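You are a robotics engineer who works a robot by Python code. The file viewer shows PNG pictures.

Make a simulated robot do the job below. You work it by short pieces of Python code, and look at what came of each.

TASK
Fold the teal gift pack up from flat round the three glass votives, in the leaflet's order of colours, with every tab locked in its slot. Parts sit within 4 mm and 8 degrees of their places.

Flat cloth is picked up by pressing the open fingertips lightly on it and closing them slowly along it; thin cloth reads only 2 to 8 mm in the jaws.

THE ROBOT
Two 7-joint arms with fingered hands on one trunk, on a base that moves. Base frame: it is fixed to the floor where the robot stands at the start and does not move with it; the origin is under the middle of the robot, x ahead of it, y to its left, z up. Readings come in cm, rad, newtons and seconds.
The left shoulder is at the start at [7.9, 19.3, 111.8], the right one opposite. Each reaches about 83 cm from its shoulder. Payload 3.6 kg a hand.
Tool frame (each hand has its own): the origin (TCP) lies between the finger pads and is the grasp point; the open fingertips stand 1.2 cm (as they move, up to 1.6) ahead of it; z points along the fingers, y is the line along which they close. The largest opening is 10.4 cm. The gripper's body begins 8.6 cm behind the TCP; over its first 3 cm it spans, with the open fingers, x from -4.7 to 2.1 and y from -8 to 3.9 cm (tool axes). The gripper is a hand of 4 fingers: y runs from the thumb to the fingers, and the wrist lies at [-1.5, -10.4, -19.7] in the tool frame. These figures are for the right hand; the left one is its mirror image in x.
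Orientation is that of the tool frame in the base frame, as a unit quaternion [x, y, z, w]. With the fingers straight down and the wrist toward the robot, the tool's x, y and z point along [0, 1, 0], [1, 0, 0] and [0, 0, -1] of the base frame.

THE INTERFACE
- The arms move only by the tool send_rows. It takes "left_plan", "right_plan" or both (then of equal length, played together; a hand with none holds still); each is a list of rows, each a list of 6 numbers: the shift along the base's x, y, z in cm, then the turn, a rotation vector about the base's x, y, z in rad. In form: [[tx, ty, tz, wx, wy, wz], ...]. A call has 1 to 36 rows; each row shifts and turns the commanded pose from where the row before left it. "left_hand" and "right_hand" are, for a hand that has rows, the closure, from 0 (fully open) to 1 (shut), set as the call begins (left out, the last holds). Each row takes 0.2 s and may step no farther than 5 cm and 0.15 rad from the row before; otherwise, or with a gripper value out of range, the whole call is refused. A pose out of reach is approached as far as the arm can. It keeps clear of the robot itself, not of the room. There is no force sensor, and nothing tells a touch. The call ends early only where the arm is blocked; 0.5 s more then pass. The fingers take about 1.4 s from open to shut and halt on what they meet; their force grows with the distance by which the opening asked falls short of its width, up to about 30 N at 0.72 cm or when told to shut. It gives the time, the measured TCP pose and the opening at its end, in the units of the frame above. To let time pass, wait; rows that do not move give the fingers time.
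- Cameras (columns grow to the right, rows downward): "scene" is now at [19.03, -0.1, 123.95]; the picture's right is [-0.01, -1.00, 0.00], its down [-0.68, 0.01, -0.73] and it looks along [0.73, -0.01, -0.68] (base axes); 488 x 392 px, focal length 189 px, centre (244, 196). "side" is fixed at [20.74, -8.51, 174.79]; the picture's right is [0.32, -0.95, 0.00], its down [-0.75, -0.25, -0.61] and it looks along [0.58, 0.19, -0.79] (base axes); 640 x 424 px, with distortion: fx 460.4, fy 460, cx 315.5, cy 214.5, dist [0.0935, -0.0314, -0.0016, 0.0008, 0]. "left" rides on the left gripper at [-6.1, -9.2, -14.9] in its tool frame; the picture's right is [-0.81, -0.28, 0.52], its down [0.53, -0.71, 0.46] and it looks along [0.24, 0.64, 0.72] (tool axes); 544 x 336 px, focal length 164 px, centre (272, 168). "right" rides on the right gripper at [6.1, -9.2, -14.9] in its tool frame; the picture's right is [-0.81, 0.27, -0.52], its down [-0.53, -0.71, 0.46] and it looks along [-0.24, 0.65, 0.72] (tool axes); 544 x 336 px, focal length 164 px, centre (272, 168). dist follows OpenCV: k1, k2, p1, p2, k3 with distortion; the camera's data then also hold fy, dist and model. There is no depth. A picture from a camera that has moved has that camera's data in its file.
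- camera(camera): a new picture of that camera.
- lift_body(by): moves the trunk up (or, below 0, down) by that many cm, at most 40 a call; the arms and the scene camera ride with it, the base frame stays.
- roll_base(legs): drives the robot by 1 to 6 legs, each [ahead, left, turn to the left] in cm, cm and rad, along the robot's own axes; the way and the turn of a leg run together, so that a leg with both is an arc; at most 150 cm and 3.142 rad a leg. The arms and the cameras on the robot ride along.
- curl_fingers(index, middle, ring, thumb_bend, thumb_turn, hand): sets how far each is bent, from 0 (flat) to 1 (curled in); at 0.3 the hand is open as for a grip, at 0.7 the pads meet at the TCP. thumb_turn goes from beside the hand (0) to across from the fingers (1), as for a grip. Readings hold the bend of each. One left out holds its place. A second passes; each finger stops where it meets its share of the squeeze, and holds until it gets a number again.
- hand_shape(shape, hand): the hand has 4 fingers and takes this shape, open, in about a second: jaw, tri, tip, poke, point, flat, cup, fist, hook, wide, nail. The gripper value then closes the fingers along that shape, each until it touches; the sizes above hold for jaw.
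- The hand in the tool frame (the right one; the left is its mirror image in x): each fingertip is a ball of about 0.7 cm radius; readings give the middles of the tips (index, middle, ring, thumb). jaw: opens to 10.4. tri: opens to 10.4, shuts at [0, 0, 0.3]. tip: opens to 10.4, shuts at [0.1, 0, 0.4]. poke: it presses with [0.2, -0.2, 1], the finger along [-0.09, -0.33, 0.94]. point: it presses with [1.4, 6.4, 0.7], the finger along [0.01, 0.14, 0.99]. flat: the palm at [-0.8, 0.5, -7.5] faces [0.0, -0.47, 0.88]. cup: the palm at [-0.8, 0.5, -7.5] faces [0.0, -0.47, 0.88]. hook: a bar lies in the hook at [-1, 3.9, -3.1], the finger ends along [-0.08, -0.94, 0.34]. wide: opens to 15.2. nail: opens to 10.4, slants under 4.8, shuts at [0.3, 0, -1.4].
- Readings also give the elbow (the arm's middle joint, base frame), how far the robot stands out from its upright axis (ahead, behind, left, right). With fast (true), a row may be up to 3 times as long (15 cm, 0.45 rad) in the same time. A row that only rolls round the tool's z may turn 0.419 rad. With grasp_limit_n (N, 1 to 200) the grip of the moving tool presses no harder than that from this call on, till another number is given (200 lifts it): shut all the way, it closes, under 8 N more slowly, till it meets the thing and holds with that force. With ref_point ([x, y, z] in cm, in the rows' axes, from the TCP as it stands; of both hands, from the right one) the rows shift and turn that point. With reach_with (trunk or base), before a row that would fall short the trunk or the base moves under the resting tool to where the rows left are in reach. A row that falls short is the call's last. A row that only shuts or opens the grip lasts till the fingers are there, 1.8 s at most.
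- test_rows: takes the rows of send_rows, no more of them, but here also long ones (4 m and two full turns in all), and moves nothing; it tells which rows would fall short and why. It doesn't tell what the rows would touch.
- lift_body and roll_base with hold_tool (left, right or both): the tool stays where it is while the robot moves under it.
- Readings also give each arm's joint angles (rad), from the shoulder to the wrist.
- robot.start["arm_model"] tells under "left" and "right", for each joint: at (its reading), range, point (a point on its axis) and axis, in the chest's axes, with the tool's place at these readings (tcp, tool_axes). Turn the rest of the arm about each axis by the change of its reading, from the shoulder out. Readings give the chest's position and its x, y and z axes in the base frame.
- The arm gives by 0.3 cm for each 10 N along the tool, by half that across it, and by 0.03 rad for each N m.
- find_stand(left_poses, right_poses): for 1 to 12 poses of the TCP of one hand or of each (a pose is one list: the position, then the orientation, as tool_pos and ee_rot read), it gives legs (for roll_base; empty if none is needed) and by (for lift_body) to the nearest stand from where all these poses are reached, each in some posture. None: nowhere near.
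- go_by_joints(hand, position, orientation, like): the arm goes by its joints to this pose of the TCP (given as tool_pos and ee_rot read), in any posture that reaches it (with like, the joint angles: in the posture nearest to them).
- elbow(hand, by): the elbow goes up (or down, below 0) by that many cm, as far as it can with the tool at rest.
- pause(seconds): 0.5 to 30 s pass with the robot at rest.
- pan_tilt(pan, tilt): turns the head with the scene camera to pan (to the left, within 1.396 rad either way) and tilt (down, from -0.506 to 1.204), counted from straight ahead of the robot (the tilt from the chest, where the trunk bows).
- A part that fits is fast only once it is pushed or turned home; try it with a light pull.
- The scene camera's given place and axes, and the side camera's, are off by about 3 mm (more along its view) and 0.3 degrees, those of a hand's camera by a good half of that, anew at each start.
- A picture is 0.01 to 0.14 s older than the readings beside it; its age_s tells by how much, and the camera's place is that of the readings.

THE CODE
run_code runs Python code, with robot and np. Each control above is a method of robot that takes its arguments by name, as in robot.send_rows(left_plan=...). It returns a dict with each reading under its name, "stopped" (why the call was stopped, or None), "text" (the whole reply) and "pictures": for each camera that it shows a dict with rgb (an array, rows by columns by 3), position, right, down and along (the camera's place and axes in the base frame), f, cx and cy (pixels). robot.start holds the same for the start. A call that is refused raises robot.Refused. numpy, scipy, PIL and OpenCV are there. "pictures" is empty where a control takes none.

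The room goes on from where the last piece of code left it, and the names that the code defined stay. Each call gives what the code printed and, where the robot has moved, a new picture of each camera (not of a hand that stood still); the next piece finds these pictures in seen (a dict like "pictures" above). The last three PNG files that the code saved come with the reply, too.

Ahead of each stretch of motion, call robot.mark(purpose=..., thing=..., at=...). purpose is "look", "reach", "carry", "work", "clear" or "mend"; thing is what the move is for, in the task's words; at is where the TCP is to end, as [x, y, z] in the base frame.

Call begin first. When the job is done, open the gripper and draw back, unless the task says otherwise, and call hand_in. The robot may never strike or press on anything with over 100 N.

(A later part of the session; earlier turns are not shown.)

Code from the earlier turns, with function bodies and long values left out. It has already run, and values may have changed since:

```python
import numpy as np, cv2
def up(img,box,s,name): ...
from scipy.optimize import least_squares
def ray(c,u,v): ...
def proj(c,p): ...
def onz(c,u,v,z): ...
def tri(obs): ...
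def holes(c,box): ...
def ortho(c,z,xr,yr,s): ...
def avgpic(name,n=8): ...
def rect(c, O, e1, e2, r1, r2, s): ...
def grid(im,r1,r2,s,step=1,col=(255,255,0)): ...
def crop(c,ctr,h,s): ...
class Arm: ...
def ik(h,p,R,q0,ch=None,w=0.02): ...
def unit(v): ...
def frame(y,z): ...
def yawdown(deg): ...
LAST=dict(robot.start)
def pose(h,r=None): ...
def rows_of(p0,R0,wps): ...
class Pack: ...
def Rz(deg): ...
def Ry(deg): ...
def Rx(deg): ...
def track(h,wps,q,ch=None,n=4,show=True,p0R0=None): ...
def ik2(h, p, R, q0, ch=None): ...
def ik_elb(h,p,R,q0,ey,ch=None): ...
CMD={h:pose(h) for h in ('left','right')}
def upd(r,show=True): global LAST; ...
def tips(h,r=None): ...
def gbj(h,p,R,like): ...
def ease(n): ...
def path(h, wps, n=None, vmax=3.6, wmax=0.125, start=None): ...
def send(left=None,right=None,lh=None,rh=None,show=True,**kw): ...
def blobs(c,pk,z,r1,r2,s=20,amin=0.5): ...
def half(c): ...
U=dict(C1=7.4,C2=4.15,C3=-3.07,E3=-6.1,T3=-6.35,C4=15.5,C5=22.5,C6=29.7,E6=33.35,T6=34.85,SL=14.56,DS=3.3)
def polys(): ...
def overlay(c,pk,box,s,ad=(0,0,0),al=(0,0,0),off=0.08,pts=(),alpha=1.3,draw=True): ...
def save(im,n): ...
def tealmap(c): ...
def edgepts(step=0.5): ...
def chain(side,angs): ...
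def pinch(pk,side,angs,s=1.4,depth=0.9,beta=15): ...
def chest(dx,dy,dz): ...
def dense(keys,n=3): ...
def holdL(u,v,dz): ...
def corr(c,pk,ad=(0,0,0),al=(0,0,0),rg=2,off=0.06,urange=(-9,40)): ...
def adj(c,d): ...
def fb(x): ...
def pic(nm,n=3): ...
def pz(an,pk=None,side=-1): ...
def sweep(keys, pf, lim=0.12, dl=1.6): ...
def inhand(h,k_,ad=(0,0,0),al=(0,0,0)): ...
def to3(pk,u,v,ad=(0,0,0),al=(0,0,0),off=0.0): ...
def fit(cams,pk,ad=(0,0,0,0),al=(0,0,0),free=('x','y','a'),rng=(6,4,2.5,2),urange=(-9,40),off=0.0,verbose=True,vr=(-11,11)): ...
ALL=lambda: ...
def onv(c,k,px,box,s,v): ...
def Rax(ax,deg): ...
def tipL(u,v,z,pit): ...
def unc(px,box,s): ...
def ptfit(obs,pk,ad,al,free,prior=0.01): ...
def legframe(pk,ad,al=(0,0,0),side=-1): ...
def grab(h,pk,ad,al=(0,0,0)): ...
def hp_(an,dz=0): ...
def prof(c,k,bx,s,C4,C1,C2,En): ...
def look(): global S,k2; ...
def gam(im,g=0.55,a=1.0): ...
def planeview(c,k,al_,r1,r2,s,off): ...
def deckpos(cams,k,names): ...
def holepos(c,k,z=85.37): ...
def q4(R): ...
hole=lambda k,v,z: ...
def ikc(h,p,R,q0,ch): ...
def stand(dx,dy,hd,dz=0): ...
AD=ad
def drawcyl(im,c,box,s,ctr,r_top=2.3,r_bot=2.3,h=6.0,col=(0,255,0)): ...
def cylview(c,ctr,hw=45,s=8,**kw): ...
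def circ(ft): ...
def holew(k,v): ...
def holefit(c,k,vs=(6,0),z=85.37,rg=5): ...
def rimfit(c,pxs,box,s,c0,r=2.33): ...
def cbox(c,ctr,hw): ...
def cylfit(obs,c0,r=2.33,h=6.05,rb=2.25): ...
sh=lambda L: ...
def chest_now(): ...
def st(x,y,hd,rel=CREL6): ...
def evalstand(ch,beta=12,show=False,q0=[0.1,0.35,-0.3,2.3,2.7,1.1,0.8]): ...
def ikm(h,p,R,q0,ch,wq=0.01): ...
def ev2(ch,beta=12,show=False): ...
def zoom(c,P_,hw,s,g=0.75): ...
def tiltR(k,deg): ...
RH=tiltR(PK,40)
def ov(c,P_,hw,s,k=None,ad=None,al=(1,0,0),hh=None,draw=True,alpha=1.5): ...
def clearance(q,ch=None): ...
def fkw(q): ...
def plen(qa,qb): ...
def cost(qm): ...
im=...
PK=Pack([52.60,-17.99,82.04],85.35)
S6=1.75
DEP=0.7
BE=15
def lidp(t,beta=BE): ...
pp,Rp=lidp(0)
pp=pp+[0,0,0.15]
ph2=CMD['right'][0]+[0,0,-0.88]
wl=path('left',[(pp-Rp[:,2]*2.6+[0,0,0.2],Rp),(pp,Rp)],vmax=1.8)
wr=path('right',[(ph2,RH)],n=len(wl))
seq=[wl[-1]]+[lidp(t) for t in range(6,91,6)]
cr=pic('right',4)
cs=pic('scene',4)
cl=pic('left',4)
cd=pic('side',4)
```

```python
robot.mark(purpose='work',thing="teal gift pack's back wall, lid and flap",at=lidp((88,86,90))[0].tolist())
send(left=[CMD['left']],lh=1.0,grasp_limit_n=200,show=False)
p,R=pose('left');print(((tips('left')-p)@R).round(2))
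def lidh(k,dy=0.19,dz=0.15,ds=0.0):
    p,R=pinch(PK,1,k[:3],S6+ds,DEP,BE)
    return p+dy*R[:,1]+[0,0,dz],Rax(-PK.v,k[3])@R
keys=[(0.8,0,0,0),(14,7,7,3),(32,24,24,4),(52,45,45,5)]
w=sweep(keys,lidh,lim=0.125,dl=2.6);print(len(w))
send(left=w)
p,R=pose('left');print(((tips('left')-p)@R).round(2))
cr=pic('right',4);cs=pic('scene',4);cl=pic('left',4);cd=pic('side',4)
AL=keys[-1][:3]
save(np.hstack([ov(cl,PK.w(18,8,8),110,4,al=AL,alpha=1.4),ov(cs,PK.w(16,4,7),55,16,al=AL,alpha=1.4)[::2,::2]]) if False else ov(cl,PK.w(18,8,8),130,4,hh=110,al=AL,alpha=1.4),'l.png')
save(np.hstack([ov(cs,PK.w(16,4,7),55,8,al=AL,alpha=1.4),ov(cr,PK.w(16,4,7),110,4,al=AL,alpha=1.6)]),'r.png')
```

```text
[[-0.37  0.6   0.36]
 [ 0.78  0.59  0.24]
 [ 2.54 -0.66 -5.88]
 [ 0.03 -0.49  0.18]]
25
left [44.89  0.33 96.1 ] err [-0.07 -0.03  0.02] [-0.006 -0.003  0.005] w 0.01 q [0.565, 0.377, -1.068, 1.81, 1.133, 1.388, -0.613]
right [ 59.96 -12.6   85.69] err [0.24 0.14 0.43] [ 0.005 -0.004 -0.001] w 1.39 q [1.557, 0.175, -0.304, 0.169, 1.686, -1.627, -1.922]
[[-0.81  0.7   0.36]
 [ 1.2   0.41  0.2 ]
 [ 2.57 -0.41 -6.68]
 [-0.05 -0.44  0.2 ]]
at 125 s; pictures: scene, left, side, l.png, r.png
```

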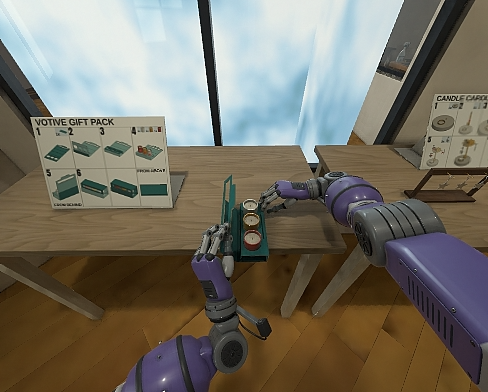

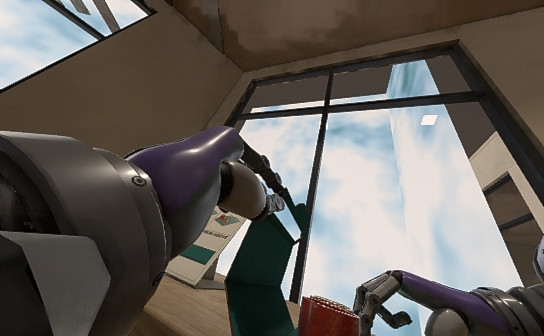

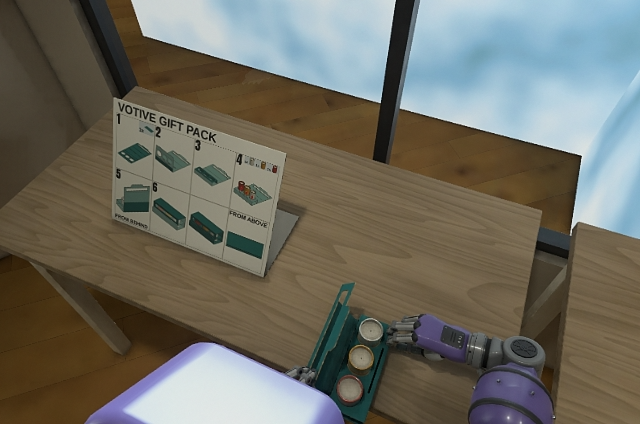

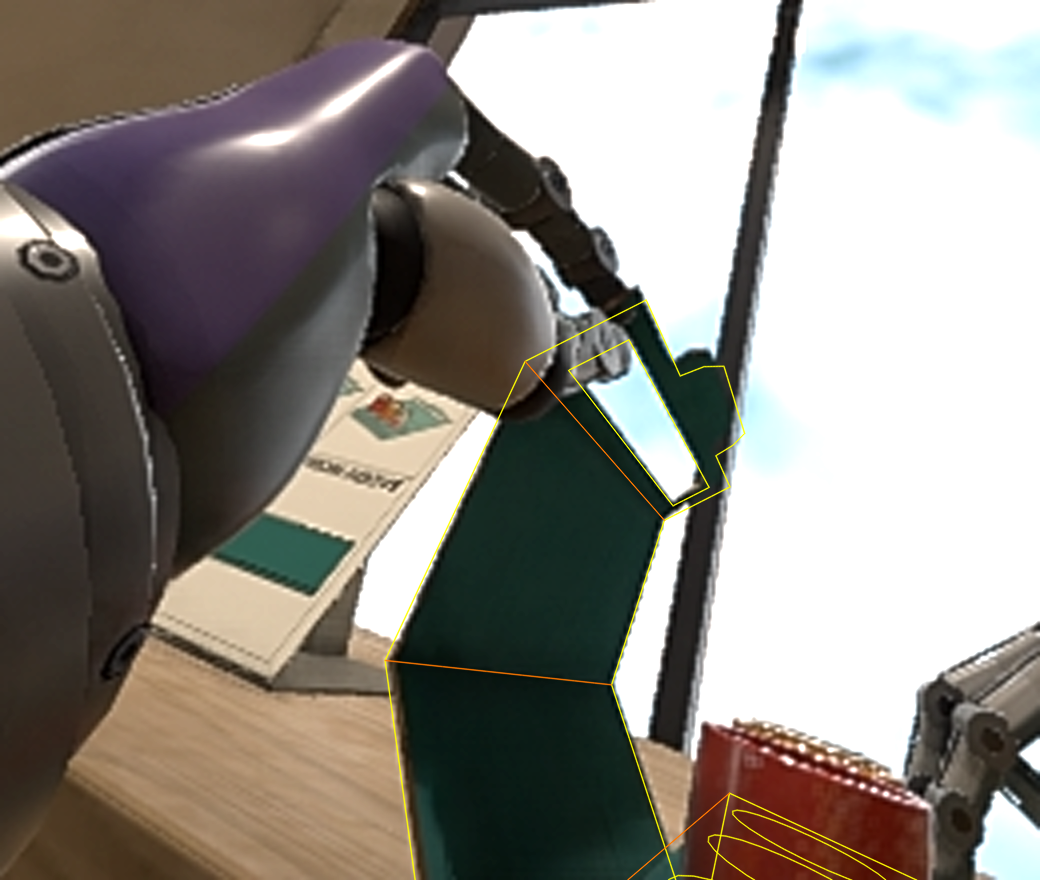

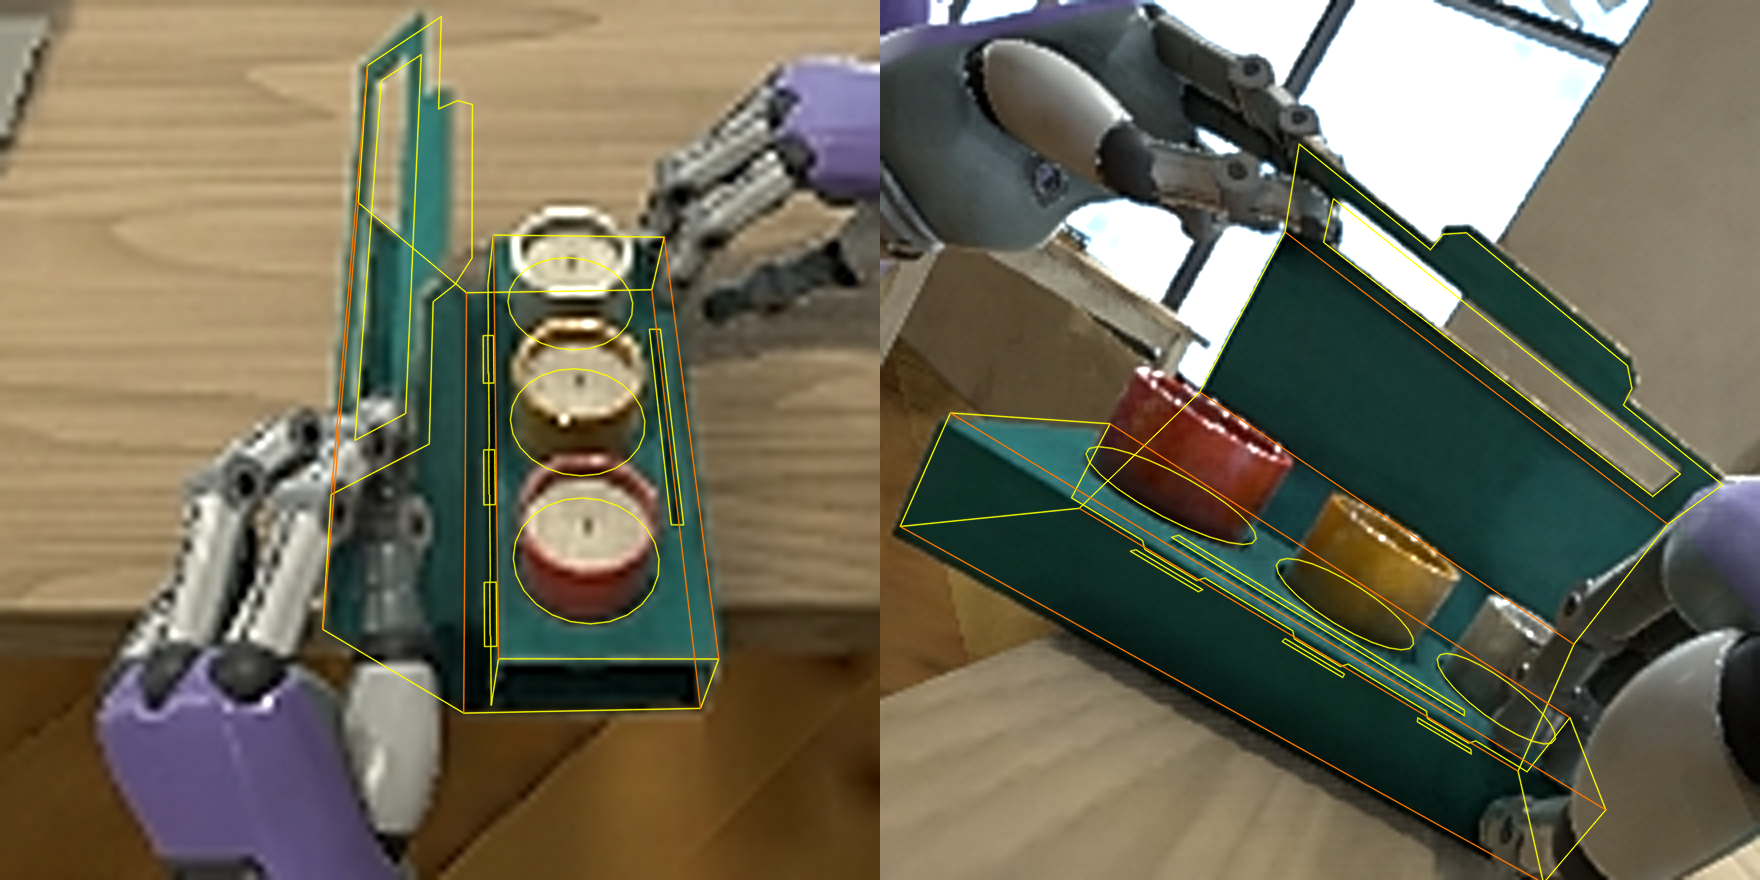

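```python
keys=[(52,45,45,5),(64,57,59,11),(74,68,76,13),(81.5,75.5,88,13.5)]
w=sweep(keys,lidh,lim=0.11,dl=1.8);print(len(w))
print(robot.test_rows(left_plan=rows_of(*CMD['left'],w))['text'][:60])
send(left=w)
p,R=pose('left');print(((tips('left')-p)@R).round(2))
cr=pic('right',4);cs=pic('scene',4);cl=pic('left',4);cd=pic('side',4)
AL=keys[-1][:3]
save(ov(cl,PK.w(10,8,5),110,6,hh=80,al=AL,alpha=1.8),'l.png')
save(np.hstack([ov(cd,PK.w(10,0,5),62,7,al=AL,alpha=1.4),ov(cr,PK.w(8,2,6),108,4,al=AL,alpha=1.8)[:864].repeat(1,0) if False else cv2.resize(ov(cr,PK.w(8,2,6),108,4,al=AL,alpha=1.8),(868,868))]),'r.png')
```

```text
22
every row is in reach
left fingertips at the last pose, as n
left [44.12 -8.32 90.29] err [-0.14 -0.03 -0.13] [ 0.    -0.003  0.006] w 0.01 q [0.998, 0.63, -1.415, 2.224, 2.372, 0.824, -3.018]
right [ 59.94 -12.57  85.7 ] err [0.22 0.17 0.44] [ 0.005 -0.004 -0.001] w 1.4 q [1.566, 0.175, -0.332, 0.155, 1.714, -1.625, -1.93]
[[-0.74  0.46  0.25]
 [ 1.02  0.7   0.37]
 [ 2.57 -0.41 -6.68]
 [ 0.43 -0.51  0.14]]
at 131 s; pictures: scene, left, side, l.png, r.png
```

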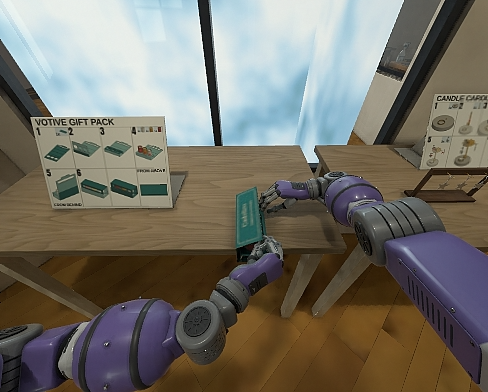

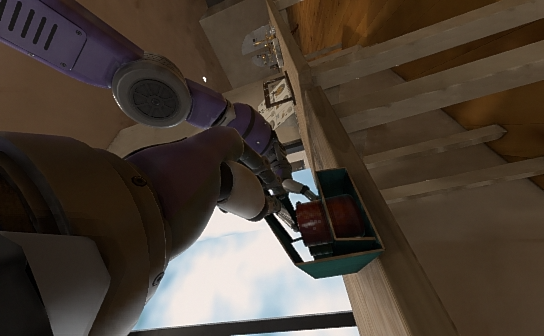

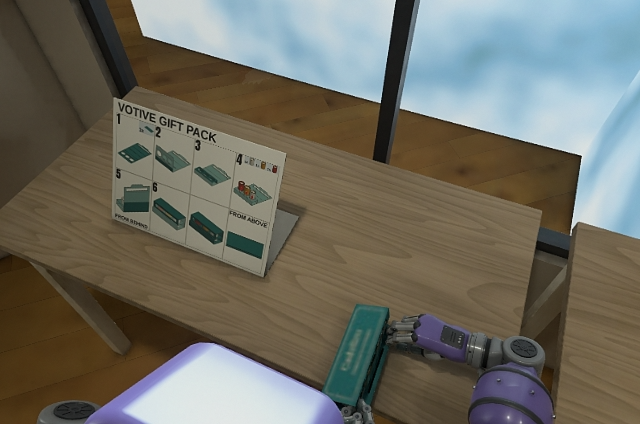

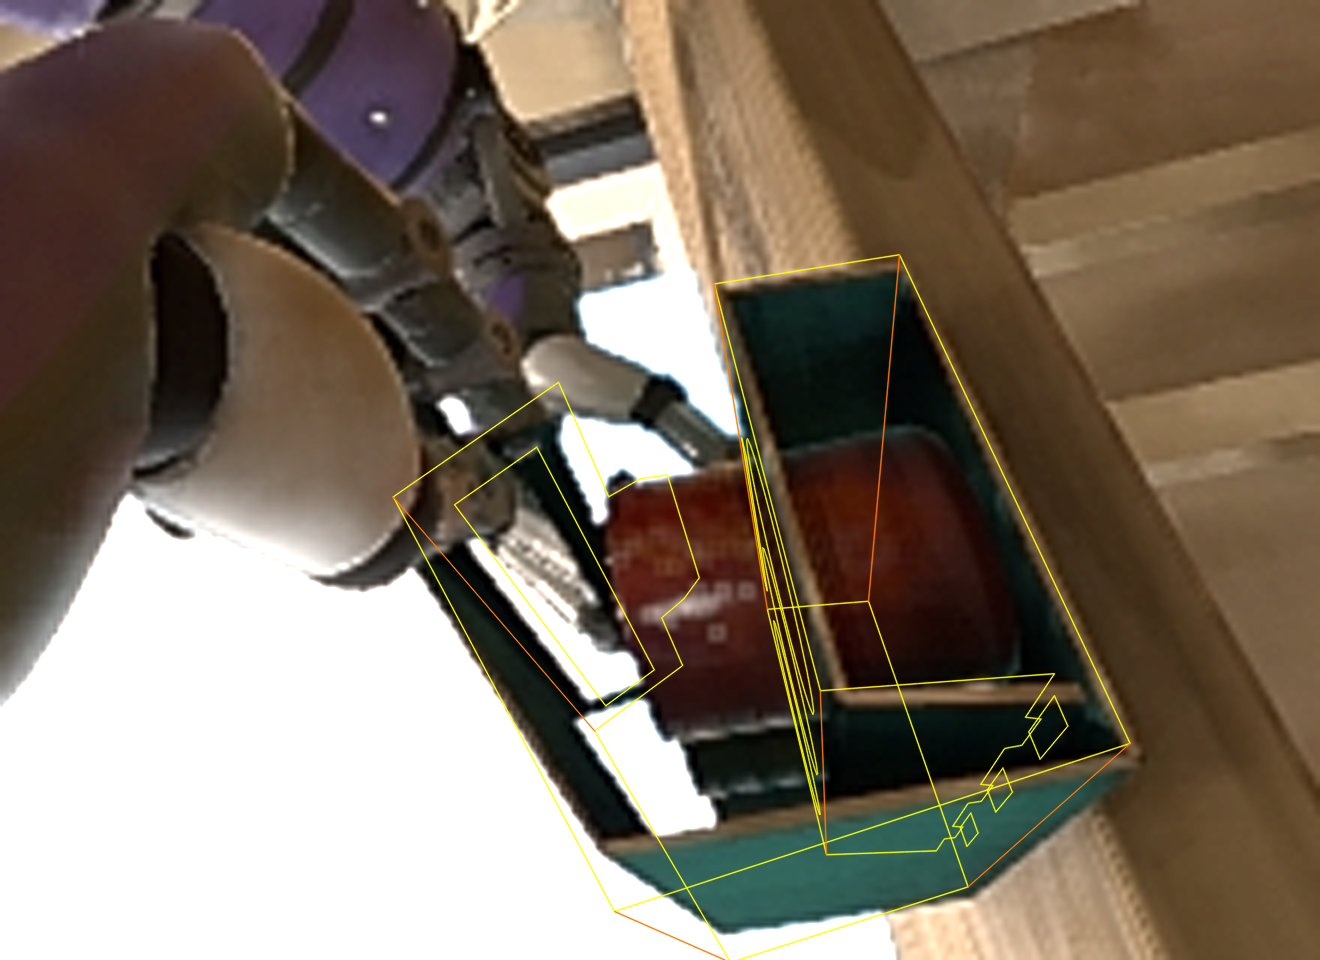

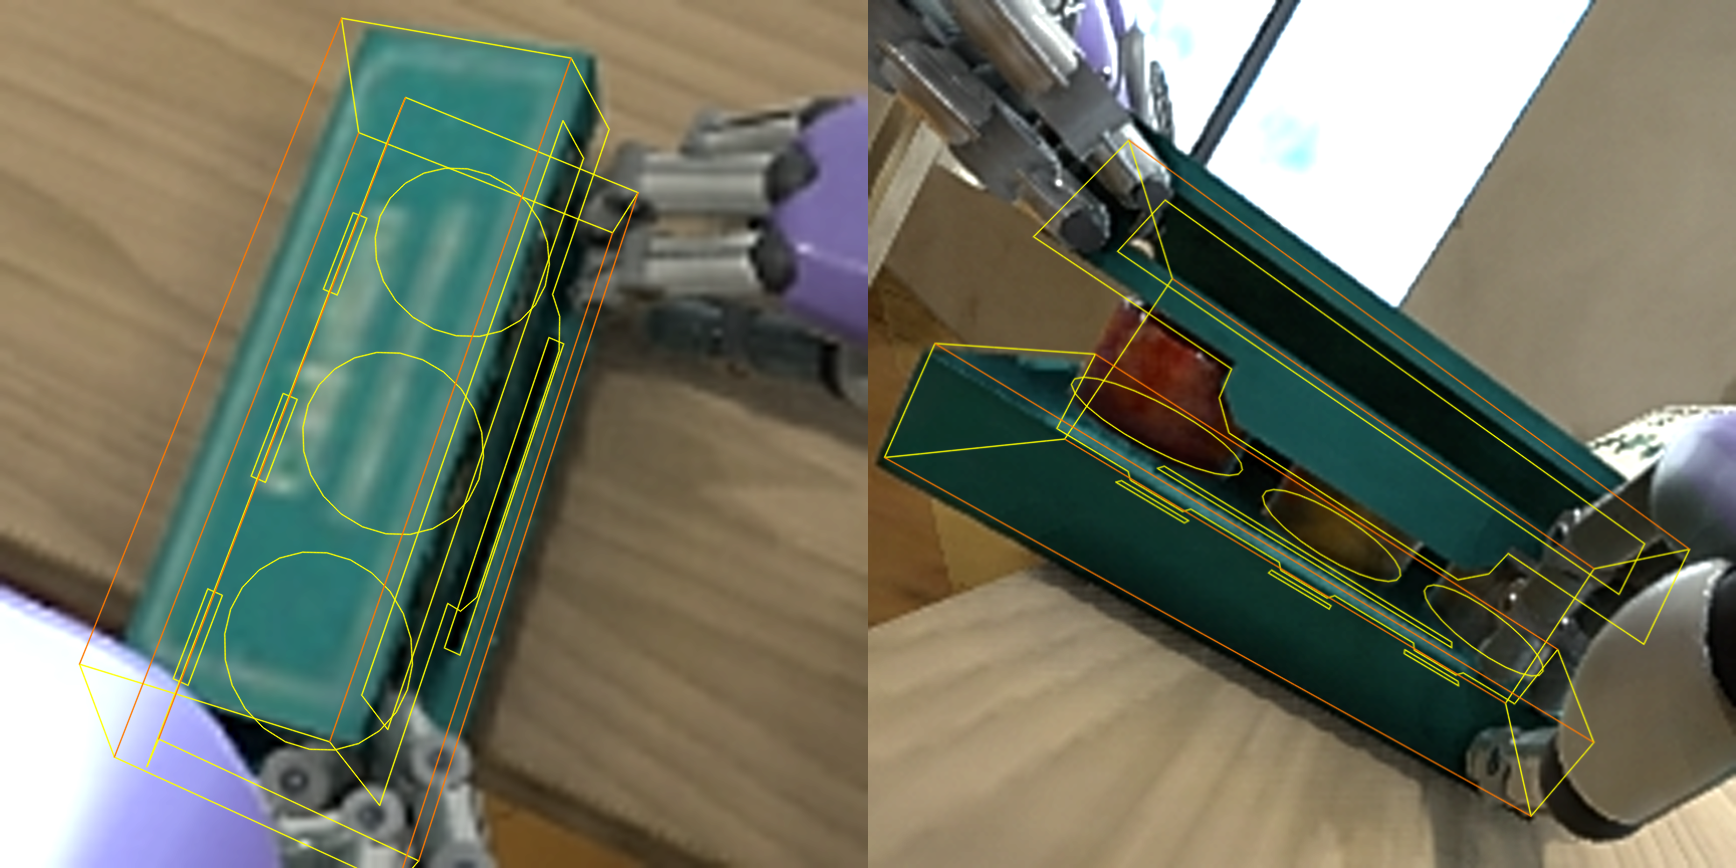

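```python
print({k:v for k,v in LAST.items() if 'allow' in k or 'elbow' in k or 'chest pos' in k})
bl=(255,155,395,290)
im=gam(cv2.resize(cl['rgb'][bl[1]:bl[3],bl[0]:bl[2]],None,fx=10,fy=10,interpolation=cv2.INTER_CUBIC),0.6,1.2)
save(im,'l.png')
br=(130,70,290,230)
save(gam(cv2.resize(cr['rgb'][br[1]:br[3],br[0]:br[2]],None,fx=8,fy=8,interpolation=cv2.INTER_CUBIC),0.6,1.2),'r.png')
bd=(315,295,405,415)
save(gam(cv2.resize(cd['rgb'][bd[1]:bd[3],bd[0]:bd[2]],None,fx=10,fy=10,interpolation=cv2.INTER_CUBIC),0.6,1.1),'s.png')
```

```text
{'left_elbow': [24.8, 33.41, 94.48], 'right_elbow': [33.92, -26.16, 105.7], 'chest position': [6.18, -0.26, 118.59], "right joints allow a turn about the tool's z of": [0.0, 0.0], "left joints allow a turn about the tool's z of": [0.524, -2.793]}
at 131 s; pictures: l.png, r.png, s.png
```

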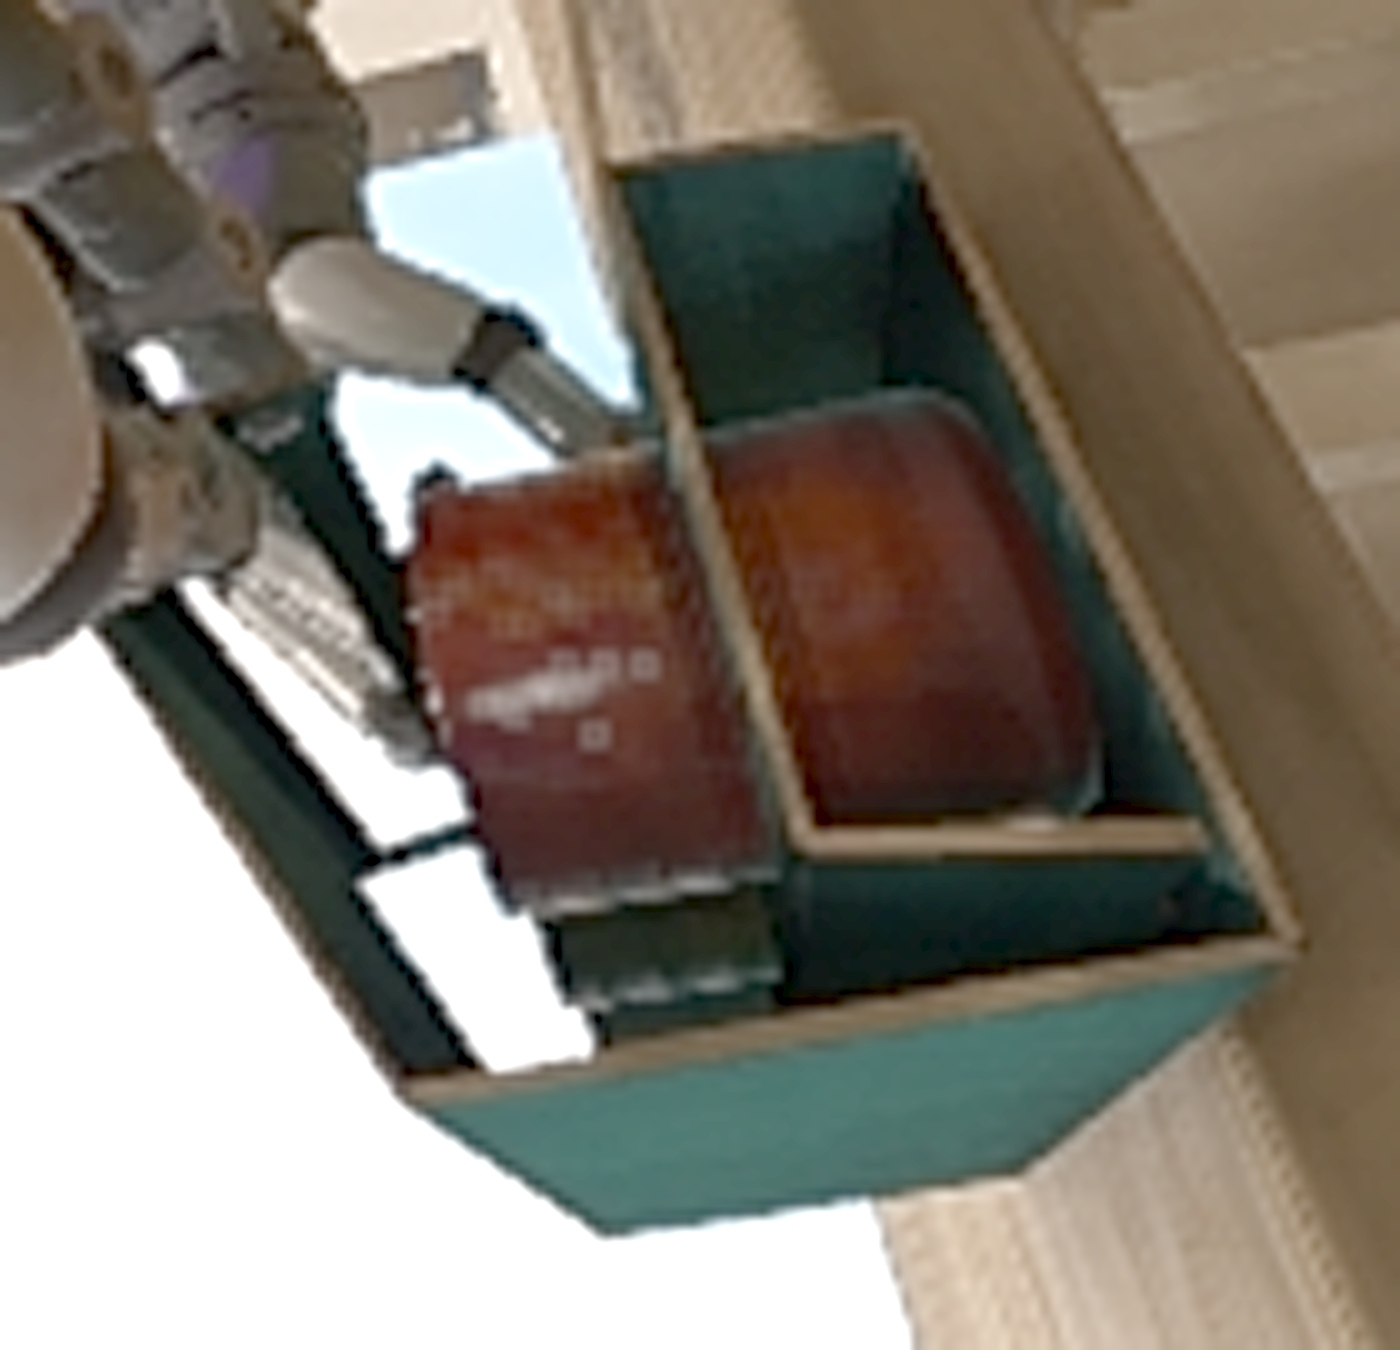

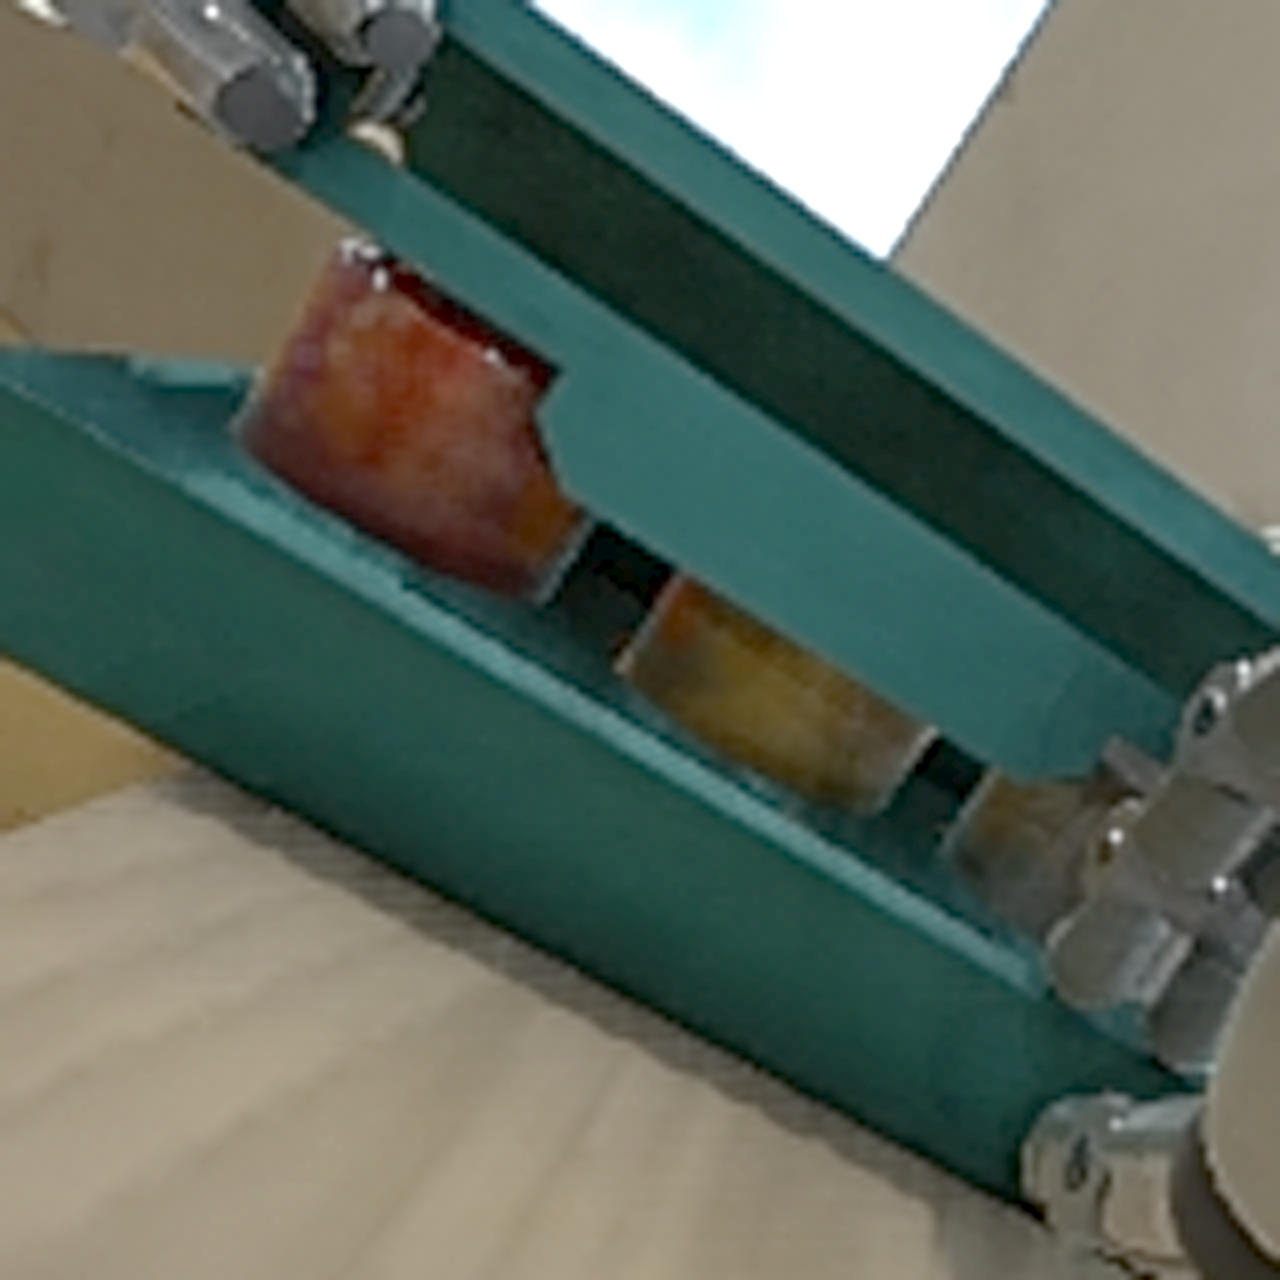

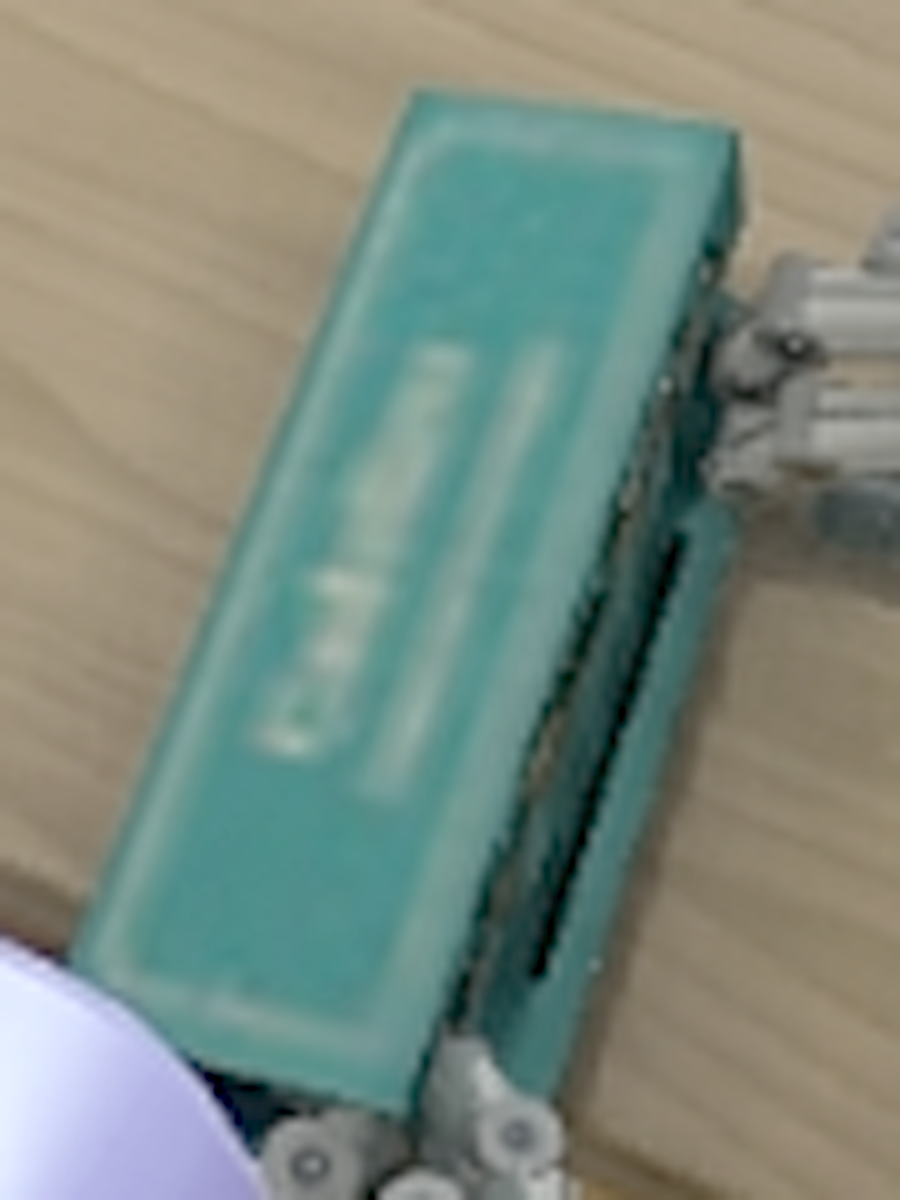

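```python
pts={'C1':(908,133),'C2':(608,167),'C3':(803,840),'leg':(1200,833),'C4':(1292,945),'C5':(408,1088),'E6':(328,372)}
for vv in (9.8,9.6):
  Q={k:onv(cl,PK,px,bl,10,vv) for k,px in pts.items()};print(vv,{k:v.round(2) for k,v in Q.items()})
  ang=lambda a,b:np.degrees(np.arctan2(*(Q[b]-Q[a])[::-1])).round(1)
  print('base',ang('C1','C4'),np.linalg.norm(Q['C4']-Q['C1']).round(2),'front',ang('C1','C2'),'deck',ang('C2','C3'),'leg',ang('leg','C3'),'back',ang('C4','C5'),np.linalg.norm(Q['C4']-Q['C5']).round(2))
for k,px in {'C6f':(360,878),'C5f':(605,1238),'C4f':(1020,1172)}.items(): print(k,onv(cl,PK,px,bl,10,-9.8).round(2))
def o_(c,uv,px,b,s): return (c,uv,np.array(unc(px,b,s)))
obsL=[o_(cl,uv,px,bl,10) for uv,px in [((7.4,9.8),pts['C1']),((4.15,9.8),pts['C2']),((-3.07,9.8),pts['C3']),((15.5,9.8),pts['C4']),((22.5,9.8),pts['C5']),((33.35,9.8),pts['E6']),((29.7,-9.8),(362,876)),((22.5,-9.8),(605,1234)),((15.5,-9.8),(1018,1170))]]
kL,adL,alL=ptfit(obsL,PK,AD,(89,70,100),('x','y','z','a','d1','d2','l1','l2','l3'))
obsD=[o_(cd,uv,px,bd,10) for uv,px in [((22.5,-9.8),(416,92)),((29.7,-9.8),(733,132)),((29.7,9.8),(404,1112)),((3.3,4.6),(538,975)),((3.3,-4.6),(678,535))]]
kD,adD,alD=ptfit(obsD,PK,AD,alL,('x','y','a','l1','l2'))
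for k,ad,al in ((kL,adL,alL),(kD,adD,alD)):
    print('tip',k.loc(to3(k,U['T6'],0,ad,al)).round(2),'E6',k.loc(to3(k,U['E6'],0,ad,al)).round(2),'C6',k.loc(to3(k,U['C6'],0,ad,al)).round(2),'slot',k.loc(to3(k,3.3,0,ad,al)).round(2),sum(al))
save(overlay(cl,kL,bl,10,adL,alL,0.0,alpha=2.0),'l.png')
save(np.hstack([overlay(cr,kL,br,6,adL,alL,0.0,alpha=2.0),overlay(cd,kD,bd,8,adD,alD,0.0,alpha=1.6)]),'r.png')
```

```text
9.8 {'C1': array([7.78, 0.04]), 'C2': array([7.3 , 3.09]), 'C3': array([14.39,  3.25]), 'leg': array([14.82,  0.3 ]), 'C4': array([15.68,  0.02]), 'C5': array([15.76,  6.91]), 'E6': array([9.03, 6.56])}
base -0.1 7.9 front 98.9 deck 1.3 leg 98.3 back 89.4 6.89
9.6 {'C1': array([ 7.65, -0.02]), 'C2': array([7.17, 3.08]), 'C3': array([14.35,  3.24]), 'leg': array([14.79,  0.24]), 'C4': array([15.66, -0.03]), 'C5': array([15.73,  6.94]), 'E6': array([8.92, 6.59])}
base -0.1 8.0 front 98.9 deck 1.3 leg 98.3 back 89.4 6.97
C6f [ 9.45 10.29]
C5f [15.88  6.97]
C4f [15.71 -0.03]
{'x': 52.95, 'y': -17.85, 'z': 81.97, 'a': 85.46, 'd1': 82.08, 'd2': 97.32, 'l1': 89.35, 'l2': 63.37, 'l3': 109.8} [ 0.  -0.2 -0.7  0.3 -0.  -0.1  0.1  0.1  0.3  0.  -0.1  0.   0.3  0.1  0.2 -0.3  0.2  0.2]
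{'x': 52.71, 'y': -17.94, 'a': 85.9, 'l1': 89.33, 'l2': 62.7} [-0.2 -0.2  0.3 -0.5 -0.1  0.4 -0.3  0.3  0.2 -0.2]
tip [8.51 0.   5.19] E6 [8.71 0.   6.68] C6 [ 9.18 -0.   10.3 ] slot [7.8  0.   3.23] 262.52006368489873
tip [ 8.49 -0.    5.28] E6 [ 8.7  -0.    6.76] C6 [ 9.22 -0.   10.38] slot [ 7.91 -0.    3.27] 261.8386046261543
at 131 s; pictures: l.png, r.png
```

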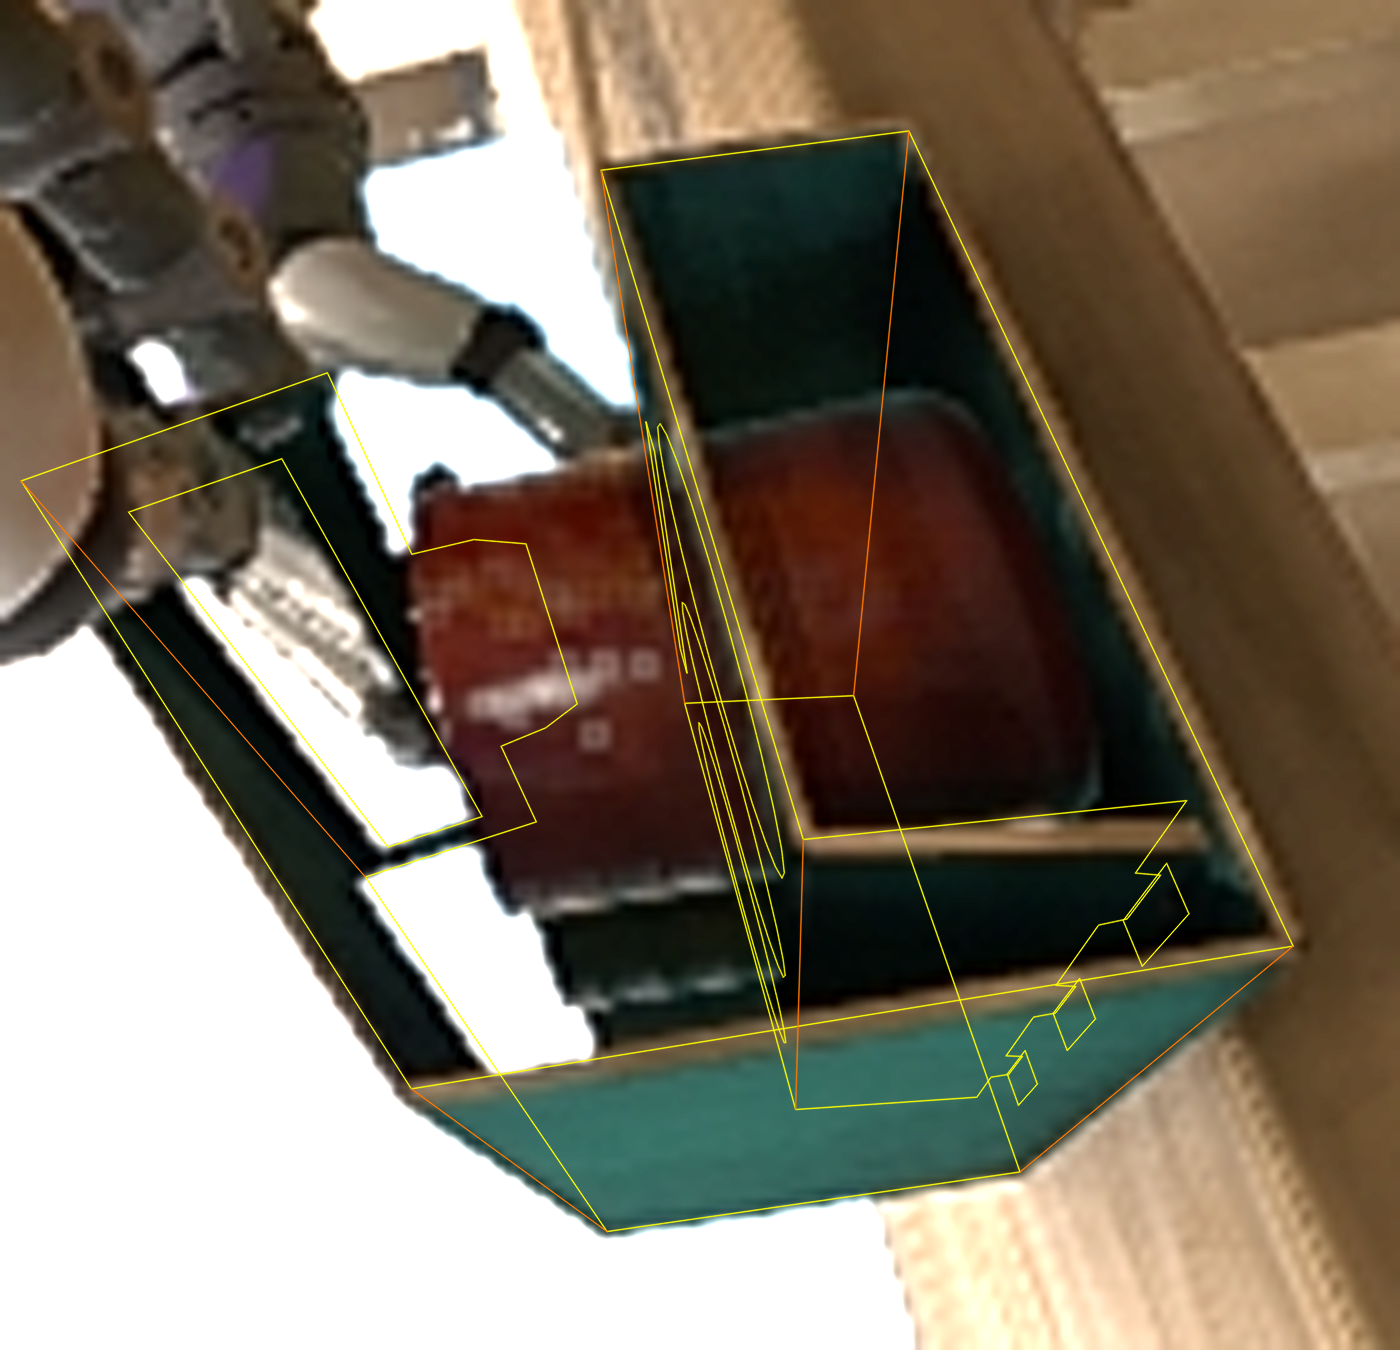

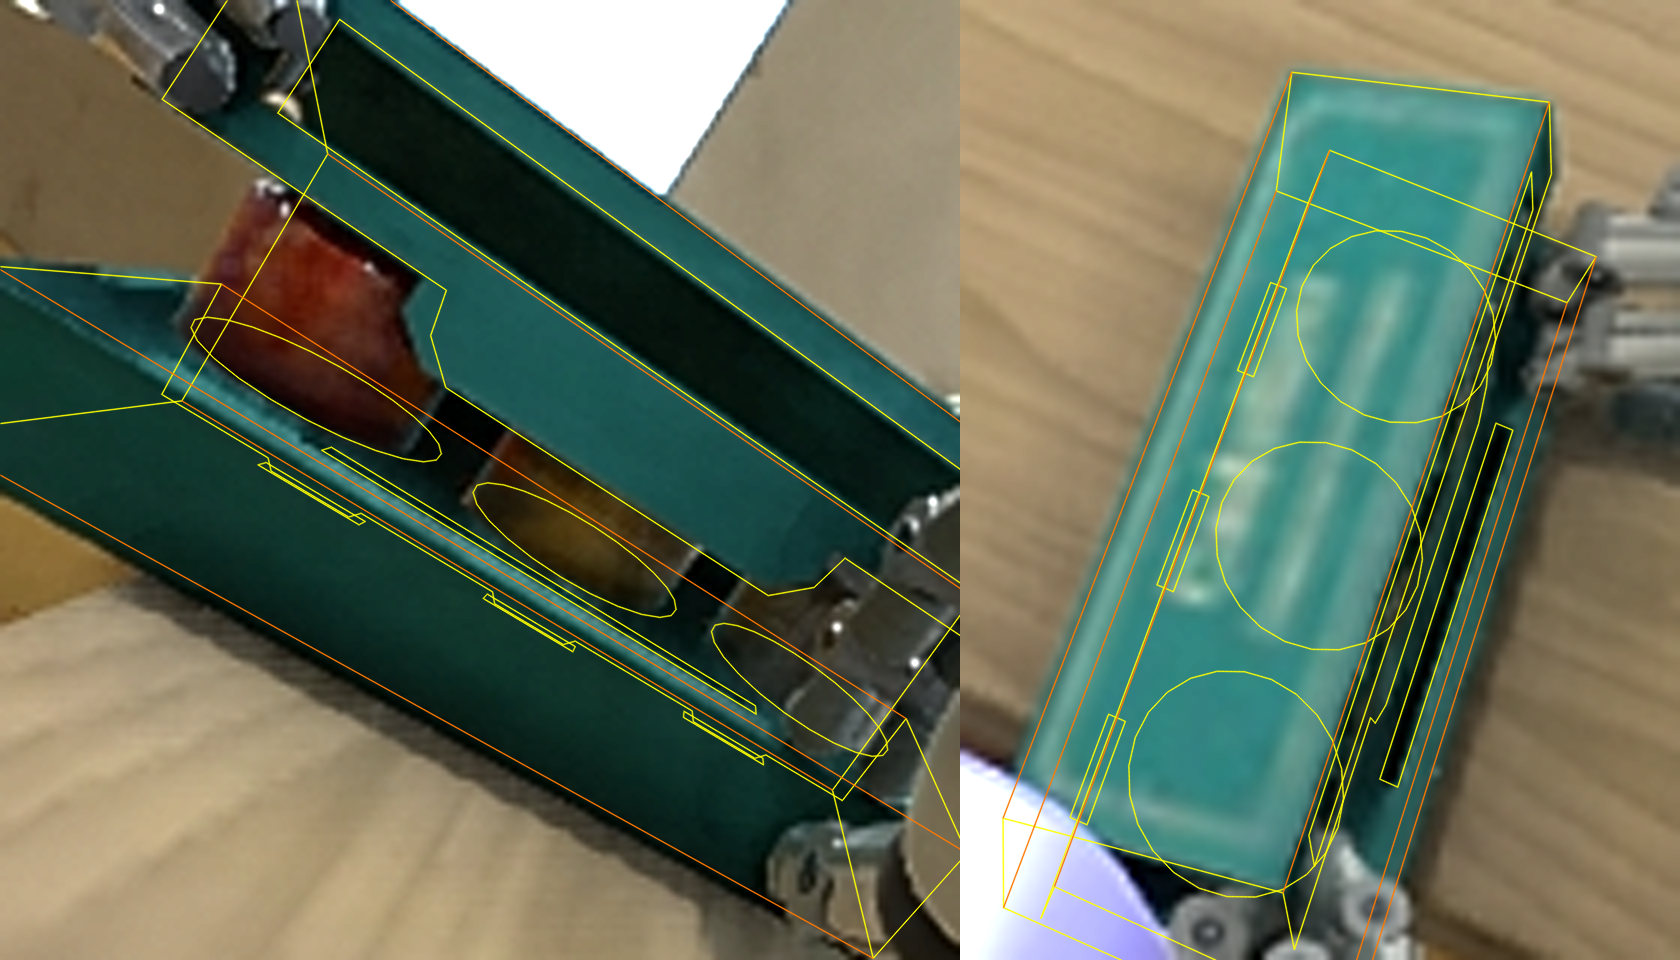

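```python
def flapF(k,al):
    o=to3(k,U['C6'],9.8,AD,al);D=unit(to3(k,U['T6'],9.8,AD,al)-o);return o,np.stack([D,k.v,np.cross(D,k.v)],1)
def grabF(k,al):
    global GF
    o,F=flapF(k,al);p,R=CMD['left'];GF=(F.T@(p-o),F.T@R)
def handF(k,al):
    o,F=flapF(k,al);return o+F@GF[0],F@GF[1]
def solveF(tip,phi):
    a=np.radians(phi);c6=np.array(tip)-5.15*np.array([np.cos(a),np.sin(a)])
    def f(x):
        l1,l12=np.radians(x[0]),np.radians(x[0]+x[1]);return np.array([15.5+7*np.cos(l1)+7.2*np.cos(l12),7*np.sin(l1)+7.2*np.sin(l12)])-c6
    x=least_squares(f,[88,75]).x;return (x[0],x[1],phi-x[0]-x[1])
grabF(kL,alL)
al1=solveF((8.25,4.9),261);print(np.round(al1,1))
pr2=CMD['right'][0]+0.6*PK.u
robot.mark(purpose='work',thing="teal gift pack's deck (square it under the flap)",at=pr2.tolist())
wl=path('left',[handF(kL,al1)],n=5);wr=path('right',[(pr2,RH)],n=5)
cl0=cl;cs0=cs;cd0=cd;cr0=cr
send(left=wl,right=wr)
print([PK.loc(t).round(2) for t in tips('right')]);p,R=pose('left');print(((tips('left')-p)@R).round(2))
cr=pic('right',4);cs=pic('scene',4);cl=pic('left',4);cd=pic('side',4)
def crop(c,b,s,g=0.6,a=1.2): return gam(cv2.resize(c['rgb'][b[1]:b[3],b[0]:b[2]],None,fx=s,fy=s,interpolation=cv2.INTER_CUBIC),g,a)
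save(crop(cl,bl,10),'l.png');save(np.hstack([crop(cd0,bd,8,0.6,1.1),crop(cd,bd,8,0.6,1.1)]),'s.png')
```

```text
[ 89.1  66.4 105.5]
left [44.26 -8.48 90.12] err [ 0.01 -0.02  0.  ] [-0.001 -0.002  0.002] w 0.01 q [1.114, 0.635, -1.552, 2.204, 2.307, 0.887, -2.869]
right [ 60.04 -12.29  85.61] err [ 0.27 -0.15  0.35] [ 0.007 -0.003 -0.003] w 1.39 q [1.531, 0.178, -0.323, 0.229, 1.71, -1.613, -1.888]
[array([ 7.58, -6.06,  4.07]), array([ 7.46, -7.81,  4.14]), array([ 2.18, -9.43,  7.38]), array([ 5.38, -6.83,  2.47])]
[[-0.88  0.43  0.36]
 [ 0.59  0.74  0.44]
 [ 2.57 -0.41 -6.68]
 [ 0.23 -0.42  0.19]]
at 132 s; pictures: scene, right, side, l.png, s.png
```

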